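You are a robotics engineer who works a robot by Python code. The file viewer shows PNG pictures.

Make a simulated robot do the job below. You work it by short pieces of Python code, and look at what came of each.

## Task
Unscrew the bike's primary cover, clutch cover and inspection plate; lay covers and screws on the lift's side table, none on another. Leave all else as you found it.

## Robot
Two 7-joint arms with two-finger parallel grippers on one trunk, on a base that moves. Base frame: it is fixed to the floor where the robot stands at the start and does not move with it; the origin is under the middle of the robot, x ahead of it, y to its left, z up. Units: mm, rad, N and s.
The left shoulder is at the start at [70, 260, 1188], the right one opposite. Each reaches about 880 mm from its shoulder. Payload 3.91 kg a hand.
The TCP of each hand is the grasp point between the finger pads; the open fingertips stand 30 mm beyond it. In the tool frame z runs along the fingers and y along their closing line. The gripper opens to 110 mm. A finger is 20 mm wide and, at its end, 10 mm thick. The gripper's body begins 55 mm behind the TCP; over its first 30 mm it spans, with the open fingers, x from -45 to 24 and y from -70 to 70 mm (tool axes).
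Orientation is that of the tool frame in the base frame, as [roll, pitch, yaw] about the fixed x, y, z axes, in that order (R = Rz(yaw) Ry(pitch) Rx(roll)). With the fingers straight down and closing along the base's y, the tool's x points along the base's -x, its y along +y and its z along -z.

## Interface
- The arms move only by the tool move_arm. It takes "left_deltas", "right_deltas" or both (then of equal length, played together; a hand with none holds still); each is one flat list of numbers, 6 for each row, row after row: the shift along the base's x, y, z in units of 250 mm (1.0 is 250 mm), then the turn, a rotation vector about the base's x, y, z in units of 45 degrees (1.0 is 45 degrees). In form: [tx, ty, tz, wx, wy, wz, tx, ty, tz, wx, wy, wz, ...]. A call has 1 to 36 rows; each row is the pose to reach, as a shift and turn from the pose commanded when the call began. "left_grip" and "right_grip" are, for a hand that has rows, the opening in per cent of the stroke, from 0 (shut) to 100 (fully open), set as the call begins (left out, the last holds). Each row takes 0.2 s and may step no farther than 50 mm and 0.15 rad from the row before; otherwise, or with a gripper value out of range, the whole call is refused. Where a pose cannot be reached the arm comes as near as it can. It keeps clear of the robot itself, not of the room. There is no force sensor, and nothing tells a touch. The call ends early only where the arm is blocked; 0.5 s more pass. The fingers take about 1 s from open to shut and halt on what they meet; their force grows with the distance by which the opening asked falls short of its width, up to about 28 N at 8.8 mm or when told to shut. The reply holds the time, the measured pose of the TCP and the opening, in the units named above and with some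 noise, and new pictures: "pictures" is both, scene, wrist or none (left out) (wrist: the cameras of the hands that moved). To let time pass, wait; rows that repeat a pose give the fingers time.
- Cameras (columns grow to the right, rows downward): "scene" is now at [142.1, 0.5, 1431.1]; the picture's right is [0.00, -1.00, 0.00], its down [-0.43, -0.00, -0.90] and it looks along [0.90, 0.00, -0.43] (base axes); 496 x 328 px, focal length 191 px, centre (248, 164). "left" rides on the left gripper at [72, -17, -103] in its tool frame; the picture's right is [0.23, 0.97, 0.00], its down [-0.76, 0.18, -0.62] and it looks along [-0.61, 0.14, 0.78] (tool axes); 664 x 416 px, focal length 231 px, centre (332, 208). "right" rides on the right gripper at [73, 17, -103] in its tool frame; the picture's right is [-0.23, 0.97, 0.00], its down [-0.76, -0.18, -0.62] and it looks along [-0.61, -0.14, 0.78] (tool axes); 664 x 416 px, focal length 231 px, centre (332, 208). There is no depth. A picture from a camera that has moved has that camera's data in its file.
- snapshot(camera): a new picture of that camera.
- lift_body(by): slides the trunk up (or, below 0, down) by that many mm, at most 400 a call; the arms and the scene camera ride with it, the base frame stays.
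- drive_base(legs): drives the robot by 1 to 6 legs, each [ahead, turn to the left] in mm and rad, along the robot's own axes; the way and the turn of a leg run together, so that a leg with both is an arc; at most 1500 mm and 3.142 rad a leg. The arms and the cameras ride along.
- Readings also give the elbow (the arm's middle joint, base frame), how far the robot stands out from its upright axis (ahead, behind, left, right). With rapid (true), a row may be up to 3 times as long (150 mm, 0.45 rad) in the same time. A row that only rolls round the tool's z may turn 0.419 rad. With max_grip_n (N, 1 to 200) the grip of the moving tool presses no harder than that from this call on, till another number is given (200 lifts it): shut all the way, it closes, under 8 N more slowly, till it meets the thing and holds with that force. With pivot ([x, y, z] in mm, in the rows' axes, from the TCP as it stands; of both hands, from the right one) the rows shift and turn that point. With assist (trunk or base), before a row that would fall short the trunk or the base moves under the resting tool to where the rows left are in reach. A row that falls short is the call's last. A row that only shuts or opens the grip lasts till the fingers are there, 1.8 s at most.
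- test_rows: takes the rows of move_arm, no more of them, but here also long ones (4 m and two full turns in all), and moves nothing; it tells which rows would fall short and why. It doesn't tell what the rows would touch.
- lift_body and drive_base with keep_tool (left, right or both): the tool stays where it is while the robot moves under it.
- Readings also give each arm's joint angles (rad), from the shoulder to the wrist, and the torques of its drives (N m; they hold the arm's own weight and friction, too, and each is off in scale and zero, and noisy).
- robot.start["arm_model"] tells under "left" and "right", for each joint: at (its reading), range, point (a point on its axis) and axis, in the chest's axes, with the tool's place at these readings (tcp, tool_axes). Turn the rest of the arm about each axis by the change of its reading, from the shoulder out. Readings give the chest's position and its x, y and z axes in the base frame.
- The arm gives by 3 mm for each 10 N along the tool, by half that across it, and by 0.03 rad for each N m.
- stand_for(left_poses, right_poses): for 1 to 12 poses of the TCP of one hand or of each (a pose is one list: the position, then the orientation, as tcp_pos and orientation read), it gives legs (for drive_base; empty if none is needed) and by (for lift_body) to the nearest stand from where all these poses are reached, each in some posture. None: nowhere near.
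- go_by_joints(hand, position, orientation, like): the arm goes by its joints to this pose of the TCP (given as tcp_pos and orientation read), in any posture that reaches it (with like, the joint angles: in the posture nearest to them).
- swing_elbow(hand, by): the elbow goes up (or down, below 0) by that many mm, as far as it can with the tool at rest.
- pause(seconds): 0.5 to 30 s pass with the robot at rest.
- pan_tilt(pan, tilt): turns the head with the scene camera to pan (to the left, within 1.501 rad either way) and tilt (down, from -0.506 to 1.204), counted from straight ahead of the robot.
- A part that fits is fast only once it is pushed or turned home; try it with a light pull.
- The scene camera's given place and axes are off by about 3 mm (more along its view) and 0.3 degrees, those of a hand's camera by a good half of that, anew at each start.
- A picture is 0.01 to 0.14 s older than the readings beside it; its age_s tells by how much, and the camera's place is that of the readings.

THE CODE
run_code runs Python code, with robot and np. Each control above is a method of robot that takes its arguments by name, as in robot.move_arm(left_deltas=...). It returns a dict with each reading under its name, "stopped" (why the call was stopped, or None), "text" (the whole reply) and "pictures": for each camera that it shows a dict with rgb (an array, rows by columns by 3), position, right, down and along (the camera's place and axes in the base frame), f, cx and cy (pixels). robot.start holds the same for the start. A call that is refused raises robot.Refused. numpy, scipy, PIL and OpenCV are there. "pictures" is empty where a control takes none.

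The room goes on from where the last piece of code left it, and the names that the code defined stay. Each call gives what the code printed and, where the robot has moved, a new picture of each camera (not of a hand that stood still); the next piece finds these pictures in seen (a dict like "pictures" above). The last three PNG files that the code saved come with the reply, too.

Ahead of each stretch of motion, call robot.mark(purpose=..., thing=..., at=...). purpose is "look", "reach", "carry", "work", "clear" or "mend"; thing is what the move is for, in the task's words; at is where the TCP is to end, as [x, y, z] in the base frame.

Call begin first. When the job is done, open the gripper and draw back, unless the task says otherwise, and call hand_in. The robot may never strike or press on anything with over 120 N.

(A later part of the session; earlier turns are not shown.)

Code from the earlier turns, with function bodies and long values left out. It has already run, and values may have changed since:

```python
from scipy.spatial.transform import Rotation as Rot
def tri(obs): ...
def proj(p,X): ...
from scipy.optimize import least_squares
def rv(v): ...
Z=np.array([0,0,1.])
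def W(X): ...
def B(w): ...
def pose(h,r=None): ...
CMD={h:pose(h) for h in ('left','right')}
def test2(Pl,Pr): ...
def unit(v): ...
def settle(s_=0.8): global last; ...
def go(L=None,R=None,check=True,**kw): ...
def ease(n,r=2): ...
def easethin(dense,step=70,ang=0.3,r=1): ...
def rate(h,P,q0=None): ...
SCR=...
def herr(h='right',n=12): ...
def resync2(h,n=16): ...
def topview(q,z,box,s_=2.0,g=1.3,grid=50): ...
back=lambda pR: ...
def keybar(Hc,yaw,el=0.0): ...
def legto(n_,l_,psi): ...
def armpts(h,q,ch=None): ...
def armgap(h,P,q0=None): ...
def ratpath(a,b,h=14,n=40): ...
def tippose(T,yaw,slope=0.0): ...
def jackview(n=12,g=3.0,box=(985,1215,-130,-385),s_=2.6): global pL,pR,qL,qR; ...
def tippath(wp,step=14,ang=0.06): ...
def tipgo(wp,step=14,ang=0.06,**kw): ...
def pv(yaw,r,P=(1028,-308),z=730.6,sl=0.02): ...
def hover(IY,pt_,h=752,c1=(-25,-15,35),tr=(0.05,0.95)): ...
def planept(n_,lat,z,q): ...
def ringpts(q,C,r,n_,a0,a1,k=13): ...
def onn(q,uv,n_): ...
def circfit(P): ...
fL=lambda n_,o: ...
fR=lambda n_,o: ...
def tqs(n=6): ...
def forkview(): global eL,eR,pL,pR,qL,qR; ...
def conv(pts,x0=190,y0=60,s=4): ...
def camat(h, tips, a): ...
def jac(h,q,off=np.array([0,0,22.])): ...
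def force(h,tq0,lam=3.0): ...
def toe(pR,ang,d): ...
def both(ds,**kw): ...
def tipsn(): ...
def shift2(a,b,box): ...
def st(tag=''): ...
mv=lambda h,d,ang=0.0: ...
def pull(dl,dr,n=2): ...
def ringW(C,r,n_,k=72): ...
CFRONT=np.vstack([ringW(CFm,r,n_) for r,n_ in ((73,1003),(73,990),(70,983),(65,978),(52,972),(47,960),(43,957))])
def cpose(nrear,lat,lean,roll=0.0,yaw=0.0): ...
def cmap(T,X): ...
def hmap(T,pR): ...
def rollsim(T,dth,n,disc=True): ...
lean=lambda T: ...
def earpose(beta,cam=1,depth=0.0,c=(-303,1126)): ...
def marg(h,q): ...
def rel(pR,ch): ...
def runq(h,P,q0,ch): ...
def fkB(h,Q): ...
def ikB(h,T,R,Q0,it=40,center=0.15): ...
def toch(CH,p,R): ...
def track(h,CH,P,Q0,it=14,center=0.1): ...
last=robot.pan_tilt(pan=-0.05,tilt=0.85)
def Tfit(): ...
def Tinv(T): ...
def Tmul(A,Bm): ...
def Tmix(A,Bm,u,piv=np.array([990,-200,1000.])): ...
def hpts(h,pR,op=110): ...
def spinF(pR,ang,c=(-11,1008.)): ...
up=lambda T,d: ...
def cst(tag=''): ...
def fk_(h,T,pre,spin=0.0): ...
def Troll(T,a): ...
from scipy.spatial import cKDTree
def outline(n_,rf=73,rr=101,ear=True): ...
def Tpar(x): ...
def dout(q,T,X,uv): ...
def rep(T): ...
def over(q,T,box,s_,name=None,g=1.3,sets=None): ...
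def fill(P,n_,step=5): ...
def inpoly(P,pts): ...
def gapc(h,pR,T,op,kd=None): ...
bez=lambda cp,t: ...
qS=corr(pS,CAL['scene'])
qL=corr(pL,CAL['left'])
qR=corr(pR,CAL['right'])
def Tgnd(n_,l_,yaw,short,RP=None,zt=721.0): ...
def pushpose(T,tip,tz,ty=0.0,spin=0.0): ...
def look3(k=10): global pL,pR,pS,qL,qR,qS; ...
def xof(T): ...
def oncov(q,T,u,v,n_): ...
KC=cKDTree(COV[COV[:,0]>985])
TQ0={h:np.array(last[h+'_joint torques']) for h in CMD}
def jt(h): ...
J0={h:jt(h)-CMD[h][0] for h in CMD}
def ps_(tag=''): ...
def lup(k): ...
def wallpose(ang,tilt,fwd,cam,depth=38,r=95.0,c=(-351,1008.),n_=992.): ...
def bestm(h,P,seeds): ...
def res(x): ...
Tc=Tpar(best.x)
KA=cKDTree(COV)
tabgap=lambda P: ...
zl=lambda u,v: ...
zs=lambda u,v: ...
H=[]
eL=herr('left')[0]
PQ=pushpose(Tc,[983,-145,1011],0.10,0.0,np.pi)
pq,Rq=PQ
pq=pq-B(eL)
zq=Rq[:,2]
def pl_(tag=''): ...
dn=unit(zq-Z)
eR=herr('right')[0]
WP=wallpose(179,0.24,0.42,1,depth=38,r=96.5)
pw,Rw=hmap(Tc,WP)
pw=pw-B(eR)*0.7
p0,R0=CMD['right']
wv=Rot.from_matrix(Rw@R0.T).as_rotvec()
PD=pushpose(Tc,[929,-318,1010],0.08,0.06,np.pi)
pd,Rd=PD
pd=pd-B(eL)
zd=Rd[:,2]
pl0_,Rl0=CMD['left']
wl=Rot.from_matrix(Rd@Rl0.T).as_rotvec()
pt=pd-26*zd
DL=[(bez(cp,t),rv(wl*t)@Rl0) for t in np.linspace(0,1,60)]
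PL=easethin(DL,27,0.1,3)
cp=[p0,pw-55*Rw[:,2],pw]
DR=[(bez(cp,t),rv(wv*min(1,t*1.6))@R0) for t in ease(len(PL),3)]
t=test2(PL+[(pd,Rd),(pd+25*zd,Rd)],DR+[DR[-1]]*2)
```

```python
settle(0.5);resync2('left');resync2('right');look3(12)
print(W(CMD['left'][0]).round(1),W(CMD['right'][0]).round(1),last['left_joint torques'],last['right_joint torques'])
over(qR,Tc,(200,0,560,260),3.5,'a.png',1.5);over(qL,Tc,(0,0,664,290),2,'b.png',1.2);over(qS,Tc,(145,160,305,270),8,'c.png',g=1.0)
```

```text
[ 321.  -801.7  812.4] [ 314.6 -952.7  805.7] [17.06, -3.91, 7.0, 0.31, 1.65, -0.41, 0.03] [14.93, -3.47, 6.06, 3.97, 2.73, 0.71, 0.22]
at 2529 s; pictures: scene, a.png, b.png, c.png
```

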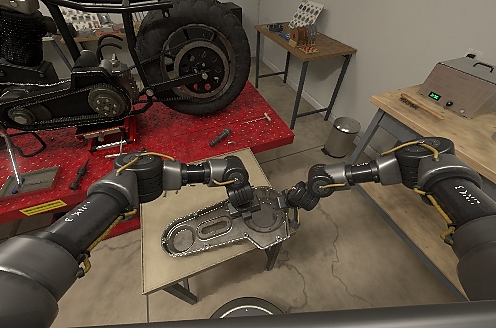

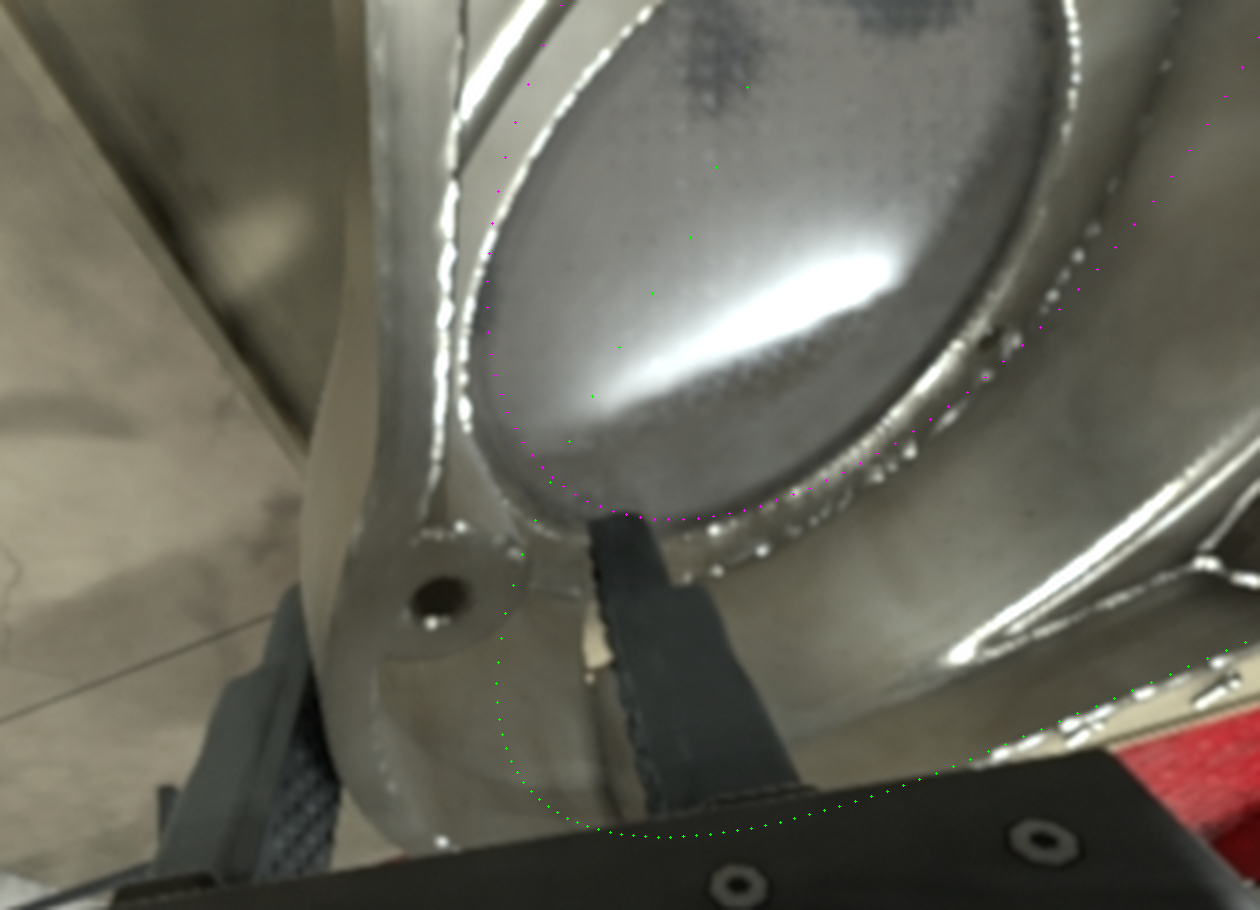

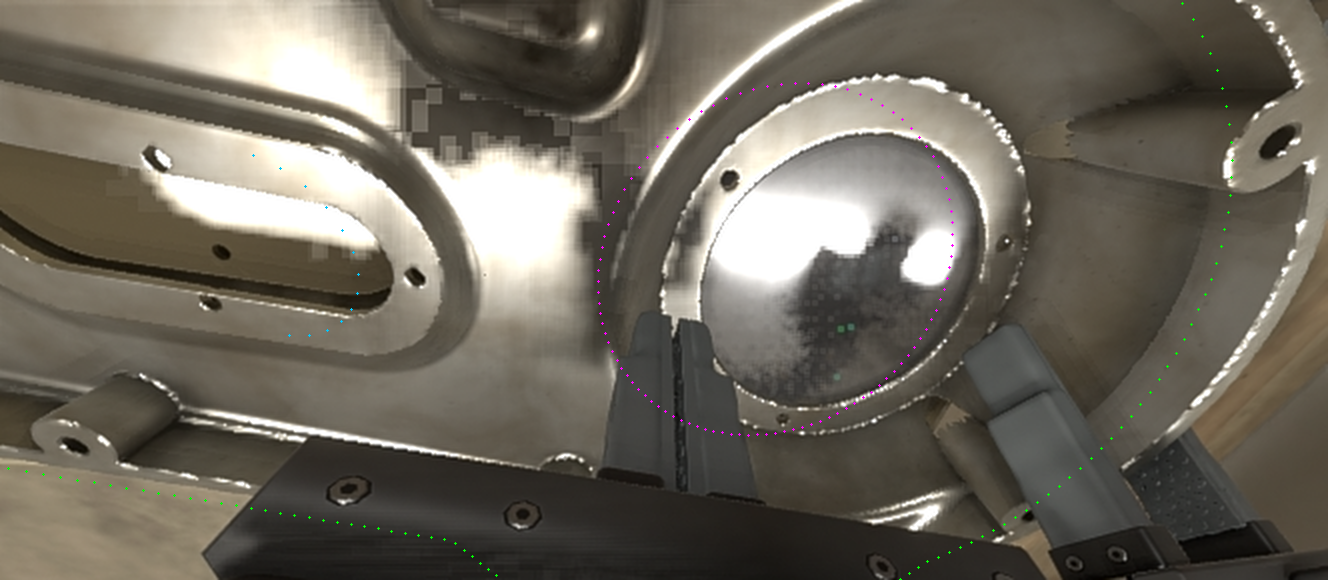

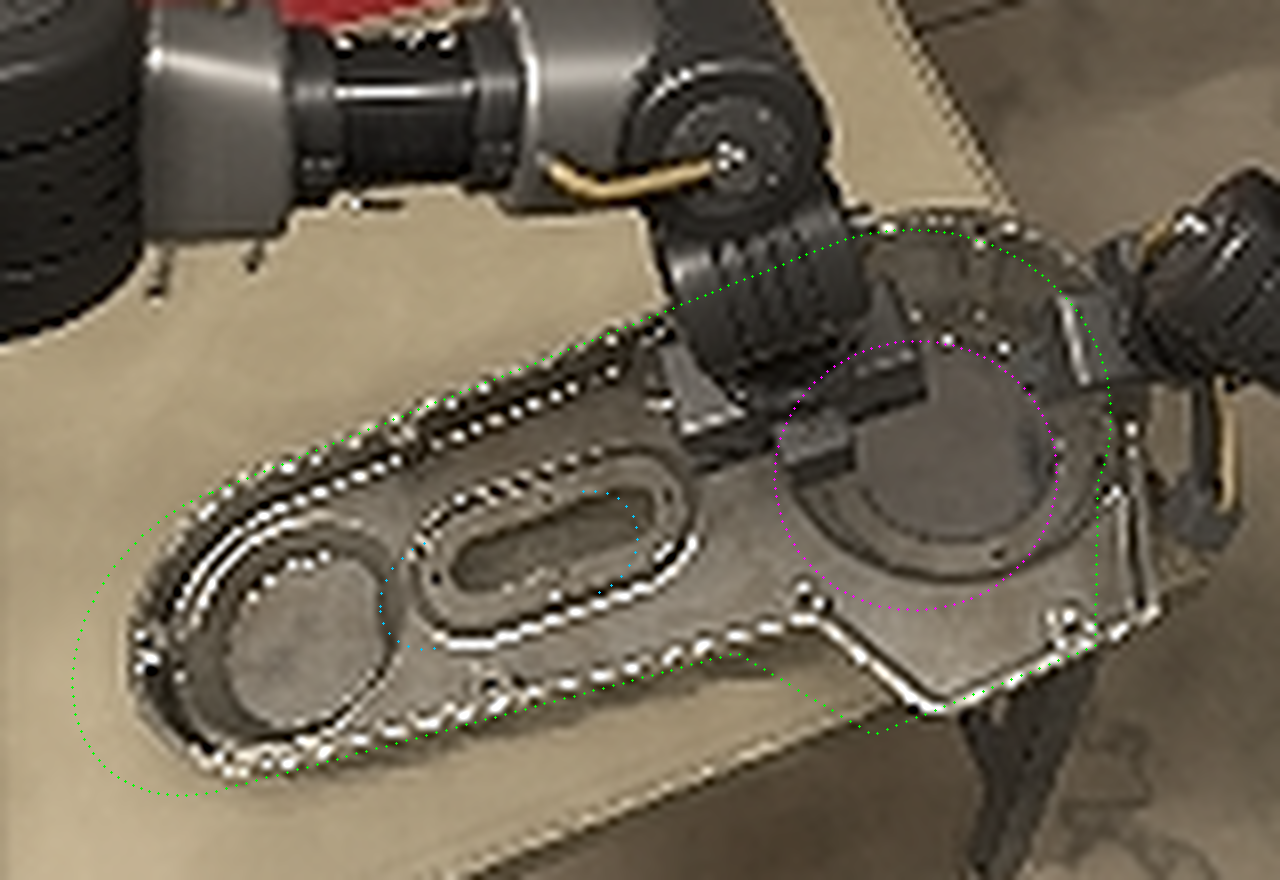

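```python
LM={k:np.array([1003. if k[0]=='P' else 933.,v[1],v[2]]) for k,v in SCR.items()};LM['Ir']=np.array([986,-205,1010.]);LM['If']=np.array([986,-85.5,1011.]);LM['Ib']=np.array([986,-145,992.])
def fitT(obs,T0,contact=None):
    def res(x):
        T=Tpar(x);r=[(proj(q,B(cmap(T,LM[k])))-uv)*w for q,k,uv,w in obs]
        return np.concatenate(r+([contact(T)] if contact else []))
    s_=least_squares(res,xof(T0),x_scale=[1,1,1,.003,.005,.003],loss='soft_l1');print(s_.x.round(3),s_.fun.round(1));return Tpar(s_.x)
A_=np.array
obs=[(qL,k,A_(uv)/2,0.6) for k,uv in (('P8',(1278,142)),('P4',(72,445)),('Ir',(415,276)),('Ib',(157,158)),('C1',(730,180)),('C2',(1005,243)),('C3',(783,419)))]+[(qR,'P7',A_((440,597))/3.5+[200,0],0.3)]+[(qS,k,A_(uv)/8+[145,160],1) for k,uv in (('P3',(150,650)),('P5',(808,600)),('P6',(1068,630)),('C3',(996,553)),('If',(437,577)))]
Told=Tc;Tc=fitT(obs,Tc);rep(Tc)
for h in CMD:
    p,R=CMD[h];print(h,'tip in cover',cmap(Tinv(Tc),W(p+30*R[:,2])).round(1))
print('planned tips in the old cover',[cmap(Tinv(Told),W(p+30*R[:,2])).round().tolist() for p,R in PL])
over(qL,Tc,(0,0,664,290),2,'b.png',1.2)
```

```text
[ 328.998 -876.794  809.494   -0.054    1.595   -0.107] [-0.   0.8 -0.2  0.6  2.8 -0.3  0.4  0.1 -1.4 -0.4  0.5 -0.9 -0.9 -0.1  0.9  0.4 -0.9 -0.1 -1.2 -0.3 -0.8 -0.2 -0.  -0.3  0.5 -0.4]
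lean 83.7 {'ear': [214.0, -825.0, 789.0], 'disc': [331.0, -885.0, 730.0], 'plate': [337.0, -671.0, 760.0], 'dome': [348.0, -544.0, 727.0]} lows [ 322.2 -846.7  724.6] [ 339.1 -502.4  722.6]
left tip in cover [ 984.2 -278.  1018.3]
right tip in cover [ 964.2 -421.1 1006.9]
planned tips in the old cover [[984.0, -143.0, 1011.0], [997.0, -147.0, 1012.0], [1011.0, -162.0, 1014.0], [1019.0, -187.0, 1016.0], [1019.0, -214.0, 1017.0], [1013.0, -241.0, 1017.0], [1002.0, -266.0, 1016.0], [987.0, -288.0, 1015.0], [972.0, -302.0, 1014.0], [962.0, -310.0, 1012.0], [956.0, -314.0, 1012.0]]
at 2529 s; pictures: b.png
```

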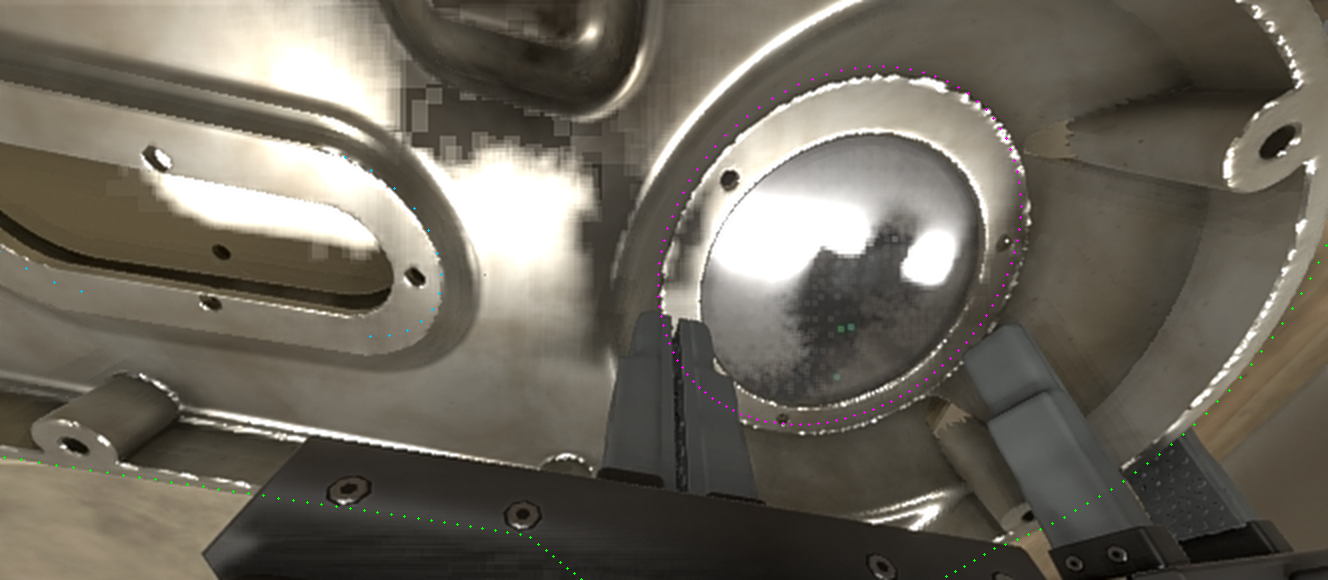

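```python
pw,Rw=hmap(Tc,WP);p0,R0=CMD['right'];wv=Rot.from_matrix(Rw@R0.T).as_rotvec();print(W(pw-p0).round(1),wv.round(3))
Th=(Tc[0]+[0,10,0],Tc[1])
for tip,tz,ty in (([929,-335,1005],0.05,0.16),([929,-330,1003],0.0,0.14),([929,-340,1005],0.0,0.2)):
    PD=pushpose(Tc,tip,tz,ty,np.pi);print(tip,[round(cKDTree(hpts('left',(PD[0]+k*PD[1][:,2],PD[1]),0)).query(hpts('right',(pw,Rw),9))[0].min()) for k in (-60,-30,0,25)],gapc('left',PD,Tc,0,KC)[:2])
PD=pushpose(Tc,[929,-332,1004],0.0,0.16,np.pi);pd,Rd=PD;zd=Rd[:,2];pl0_,Rl0=CMD['left'];wl=Rot.from_matrix(Rd@Rl0.T).as_rotvec();pa=pd-72*zd
cp=[pl0_,pl0_-22*Rl0[:,2],pa-10*zd,pa];PL=[(bez(cp,t),rv(wl*t)@Rl0) for t in (0.12,0.3,0.55,0.8,0.95,1)];print([cmap(Tinv(Tc),W(p+30*R[:,2])).round().tolist() for p,R in PL])
DR=[(p0+(pw-p0)*u,rv(wv*u)@R0) for u in (0.2,0.5,0.85,1,1,1)]
t=test2(PL+[(pd,Rd),(pd+25*zd,Rd)],DR+[DR[-1]]*2);print(t[:400])
if 'every row' in t:
    robot.mark(purpose='mend',thing='primary cover: take its rear wall, left fingers clear of the hump',at=[float(x) for x in pw])
    go(L=PL,R=DR,rg=22,quiet=True);go(R=[DR[-1]],rg=0,max_grip_n=200);settle(0.5);look3(6)
    over(qR,Tc,(200,0,560,260),3.5,'a.png',1.5);over(qL,Tc,(0,0,664,290),2,'b.png',1.2)
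```

```text
[ 11.3 -20.2  -3.9] [ 0.018 -0.024  0.025]
[929, -335, 1005] [35, 24, 24, 23] (np.float64(46.8), [88.0, -32.0, -92.0])
[929, -330, 1003] [38, 26, 26, 25] (np.float64(42.5), [88.0, -32.0, -92.0])
[929, -340, 1005] [37, 23, 22, 21] (np.float64(39.7), [88.0, -32.0, -92.0])
[[991.0, -280.0, 1018.0], [999.0, -287.0, 1016.0], [1005.0, -302.0, 1010.0], [1004.0, -315.0, 1005.0], [1001.0, -320.0, 1004.0], [1000.0, -321.0, 1004.0]]
every row is in reach
t=2531.2 stopped=None
 left W=[ 333.4 -837.3  827.7] err=[-1.   2.  -4.7] rot=[-0.011 -0.006 -0.001] grip=0.0 q=[ 1.18  0.04 -1.69  1.33 -1.04 -0.35 -0.14]
 right W=[ 327.3 -967.4  799.9] err=[ 1.4  5.5 -1.8] rot=[ 0.026 -0.002  0.03 ] grip=23.3 q=[ 1.26  0.55 -2.05  1.68 -0.47 -0.51  2.22]
at 2532 s; pictures: scene, right, left, a.png, b.png
```

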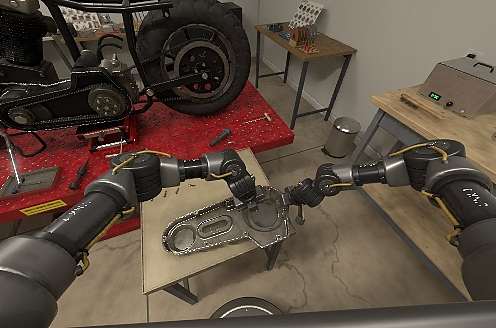

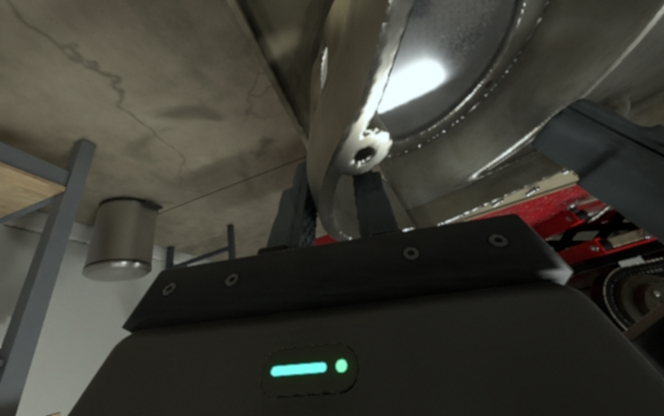

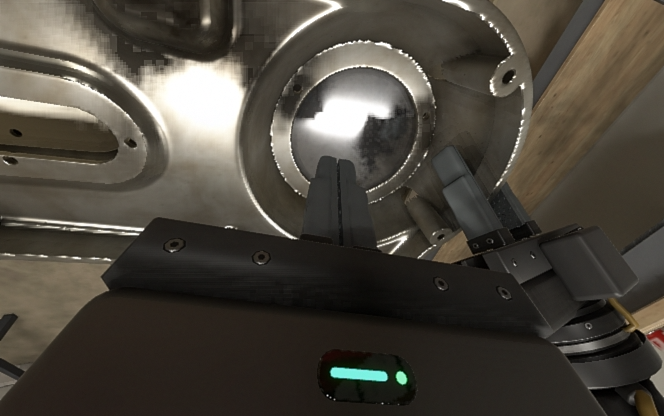

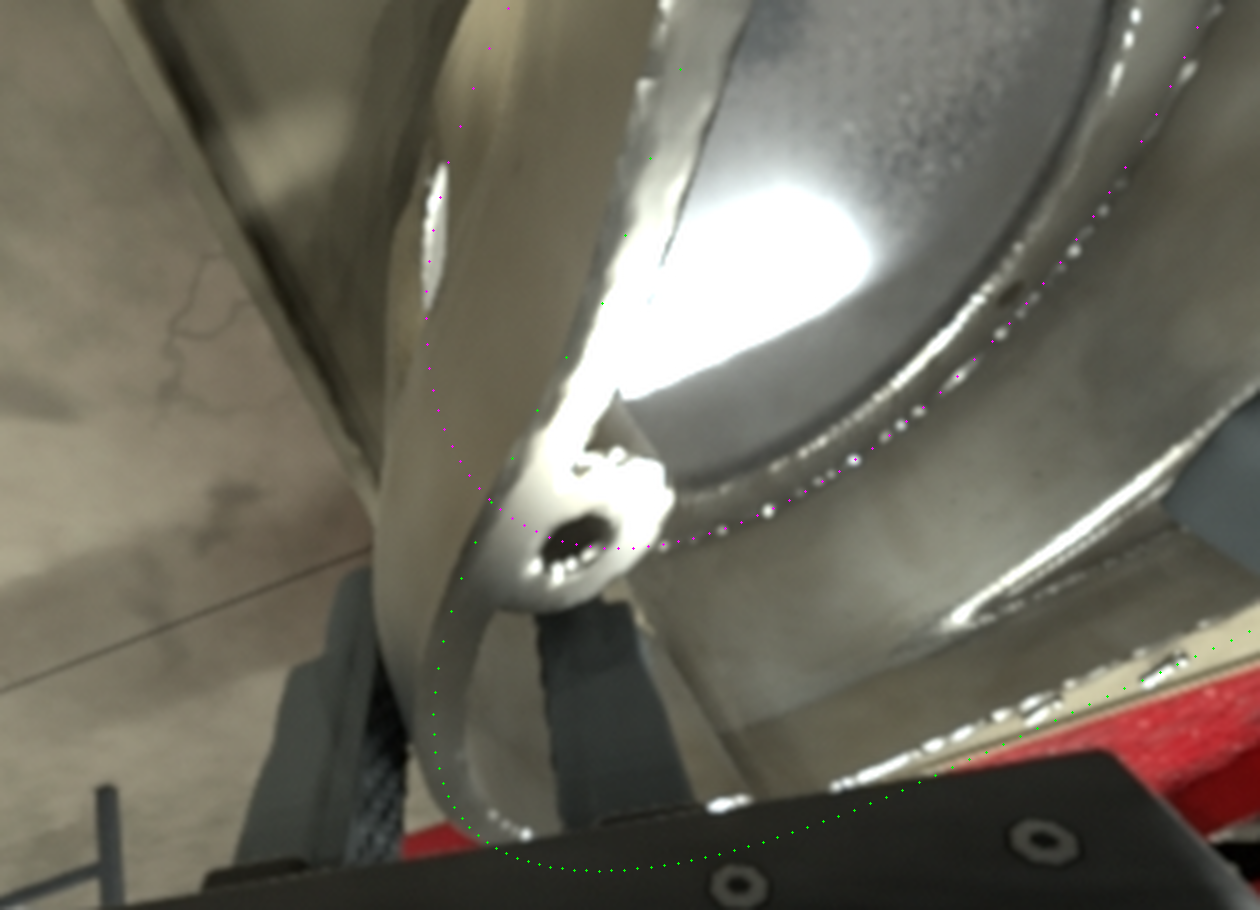

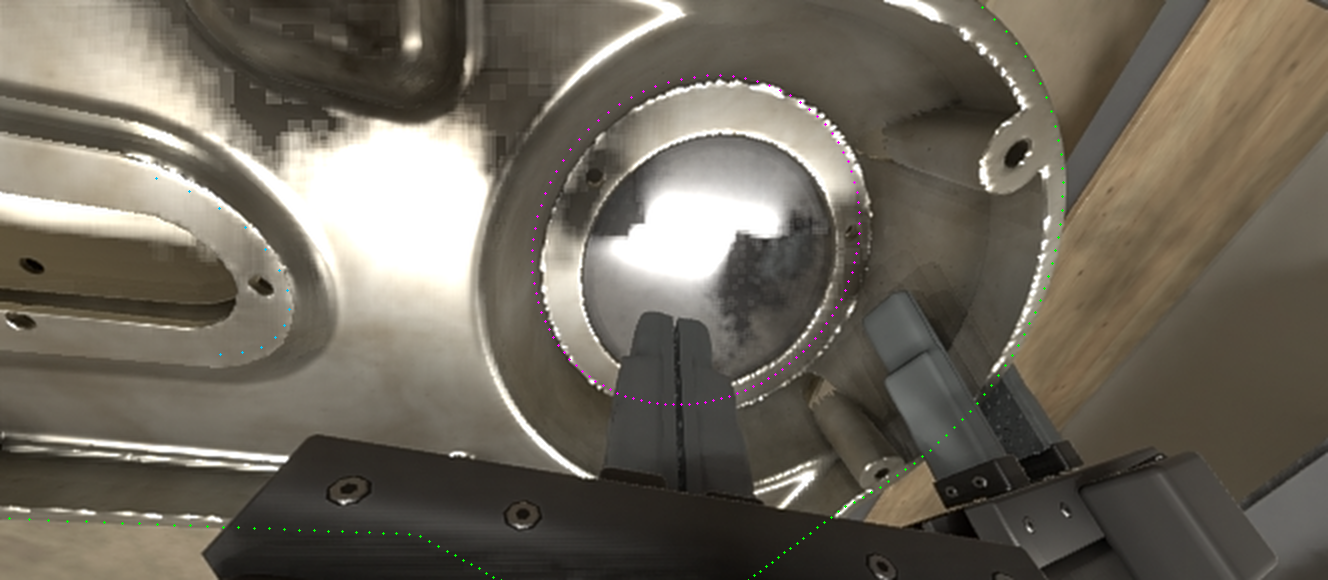

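```python
print(last['right_gripper_width']);TQ0['right']=np.array(last['right_joint torques'])
piv=(lambda P:P[P[:,2].argmin()])(cmap(Tc,CFRONT))
def Tlift(T,h_,shift=(0,0,0)):
    D=rv(-unit(T[1][:,2]*[1,1,0])*-h_/480.);T2=(D@(T[0]-piv)+piv+np.array(shift,float),D@T[1])
    if cmap(T2,np.array([990,-450,1008.]))[2]<cmap(T,np.array([990,-450,1008.]))[2]: D=D.T;T2=(D@(T[0]-piv)+piv+np.array(shift,float),D@T[1])
    return T2
GR=hmap(Tinv(Tc),pose('right'));Tl=Tlift(Tc,14,(0,8,0));rep(Tl)
pr1,Rr1=hmap(Tl,GR);pr1=pr1+4.5*Z;p0,R0=CMD['right'];wv=Rot.from_matrix(Rr1@R0.T).as_rotvec()
PD=pushpose(Tl,[929,-333,1005],0.0,0.14,np.pi);pd,Rd=PD;zd=Rd[:,2];pl0_,Rl0=CMD['left'];wl=Rot.from_matrix(Rd@Rl0.T).as_rotvec();pt=pd-14*zd
us=(0.1,0.35,0.65,0.9,1)
robot.mark(purpose='work',thing='clutch cover: push it out of the primary cover',at=[float(x) for x in pd+8*zd])
go(L=[(pl0_+(pt-pl0_)*u,rv(wl*u)@Rl0) for u in us],R=[(p0+(pr1-p0)*u,rv(wv*u)@R0) for u in us]);settle(0.5);look3(6)
print(force('right',TQ0['right'])[0],last['right_gripper_width'])
over(qR,Tl,(200,0,560,260),3.5,'a.png',1.5);over(qL,Tl,(0,0,664,290),2,'b.png',1.2);over(qS,Tl,(145,160,305,270),8,'c.png',g=1.0)
```

```text
23.3
lean 82.1 {'ear': [214.0, -814.0, 798.0], 'disc': [331.0, -877.0, 741.0], 'plate': [337.0, -662.0, 765.0], 'dome': [348.0, -536.0, 729.0]} lows [ 321.3 -802.5  733.7] [ 342.7 -493.8  722.6]
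t=2533.2 stopped=None
 left W=[ 330.3 -847.3  780.1] err=[-3.6 -0.7 -6.9] rot=[-0.001 -0.005 -0.003] grip=0.0 q=[ 1.11 -0.01 -1.74  1.17 -0.93 -0.33 -0.26]
 right W=[ 326.3 -958.3  815. ] err=[-1.  -1.2 -2.9] rot=[0.022 0.001 0.016] grip=22.0 q=[ 1.3   0.54 -2.05  1.72 -0.52 -0.53  2.26]
[1. 9. 7.] 22.0
at 2534 s; pictures: scene, right, left, a.png, b.png, c.png
```

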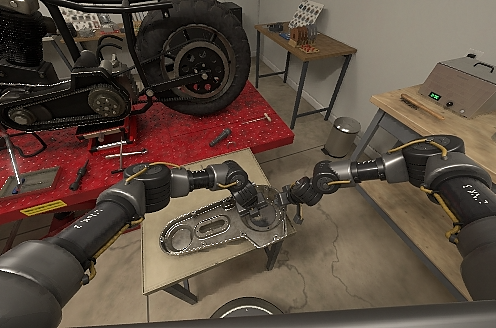

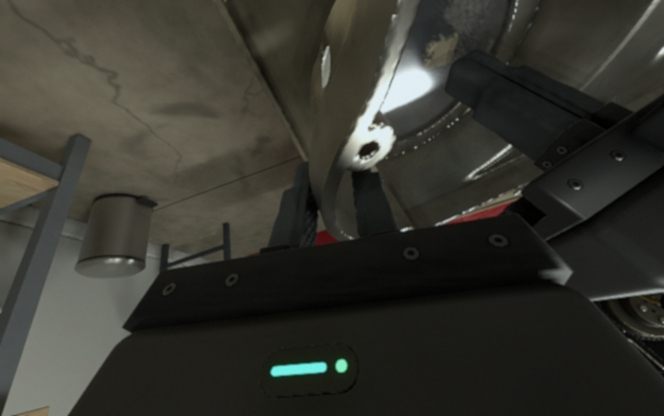

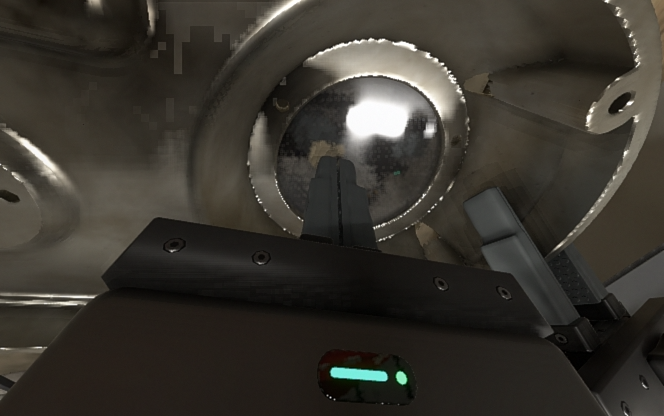

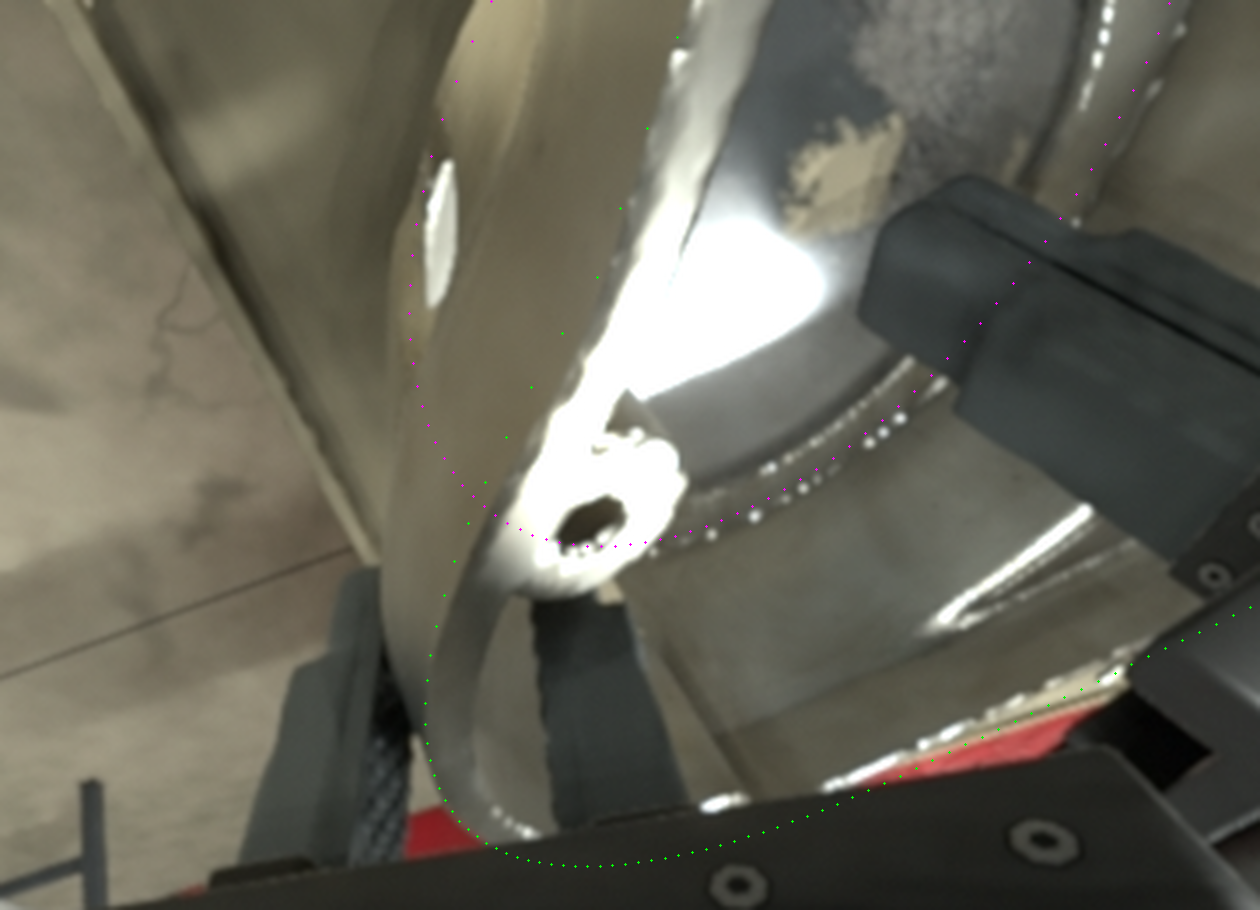

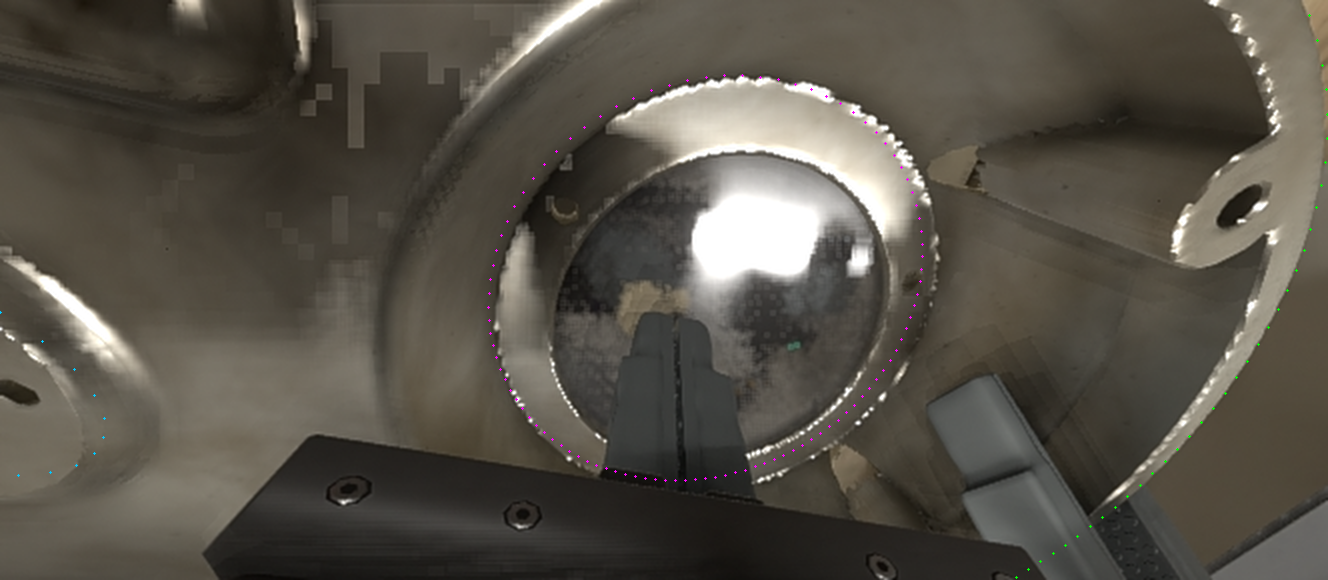

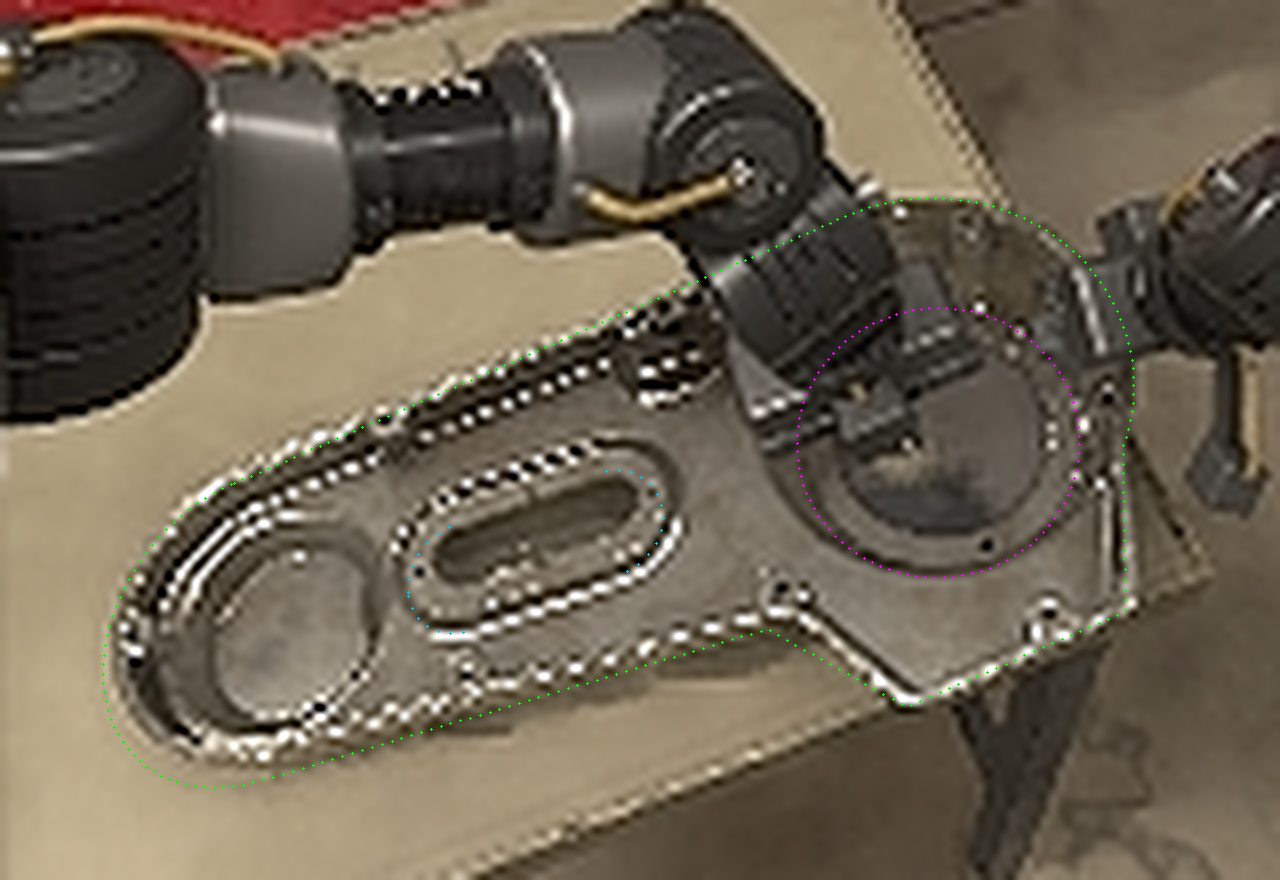

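```python
TQ0={h:np.array(last[h+'_joint torques']) for h in CMD};J0={h:jt(h)-CMD[h][0] for h in CMD};L0=CMD['left'];R0_=CMD['right'];JL=jt('left');JR=jt('right')
def pp2(tag=''):
    dl=(jt('left')-CMD['left'][0]-J0['left']);dr=(jt('right')-CMD['right'][0]-J0['right'])
    print(tag,last['stopped'],'L dev',W(dl).round(1),'down %.1f'%(JL-jt('left'))[2],'F',force('left',TQ0['left'])[0],'| R dev',W(dr).round(1),'dz %.1f'%(jt('right')-JR)[2],'F',force('right',TQ0['right'])[0],'grip',last['right_gripper_width']);return dl[2],dr[2],force('left',TQ0['left'])[0][2]
upr=0;fmax=0
for d in (6,10,13,16,19,22,25,28):
    go(L=[(L0[0]-d*Z,L0[1])],R=[(R0_[0]+upr*Z,R0_[1])],quiet=True);a,b,f=pp2('d %g'%d)
    if -f<fmax-6 or (JL-jt('left'))[2]>16 or a>19: break
    fmax=max(fmax,-f);upr=max(0,-b+1.5) if fmax>5 else 0
look3(6);over(qR,Tl,(200,0,560,260),3.5,'a.png',1.5);over(qL,Tl,(0,0,664,290),2,'b.png',1.2);over(qS,Tl,(145,160,305,270),8,'c.png',g=1.0)
```

```text
d 6 None L dev [-0.9  0.3  0.6] down 5.4 F [-0.  2.  0.] | R dev [-0.8  0.1 -1. ] dz -1.0 F [-1. -1.  1.] grip 22.0
d 10 None L dev [-0.7 -0.2  1. ] down 9.0 F [-0. -0. -2.] | R dev [-0.8  0.1 -1. ] dz -1.0 F [ 0. -0. -0.] grip 22.0
d 13 None L dev [-0.2  0.4  1.8] down 11.2 F [-1.  0. -5.] | R dev [-1.  -0.6 -1.3] dz -1.3 F [1. 0. 2.] grip 22.3
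d 16 None L dev [-0.1  1.  -0. ] down 16.0 F [ 0. -2. -4.] | R dev [-0.6 -0.2  0.2] dz 0.2 F [-1. -0. -0.] grip 22.2
at 2537 s; pictures: scene, left, a.png, b.png, c.png
```

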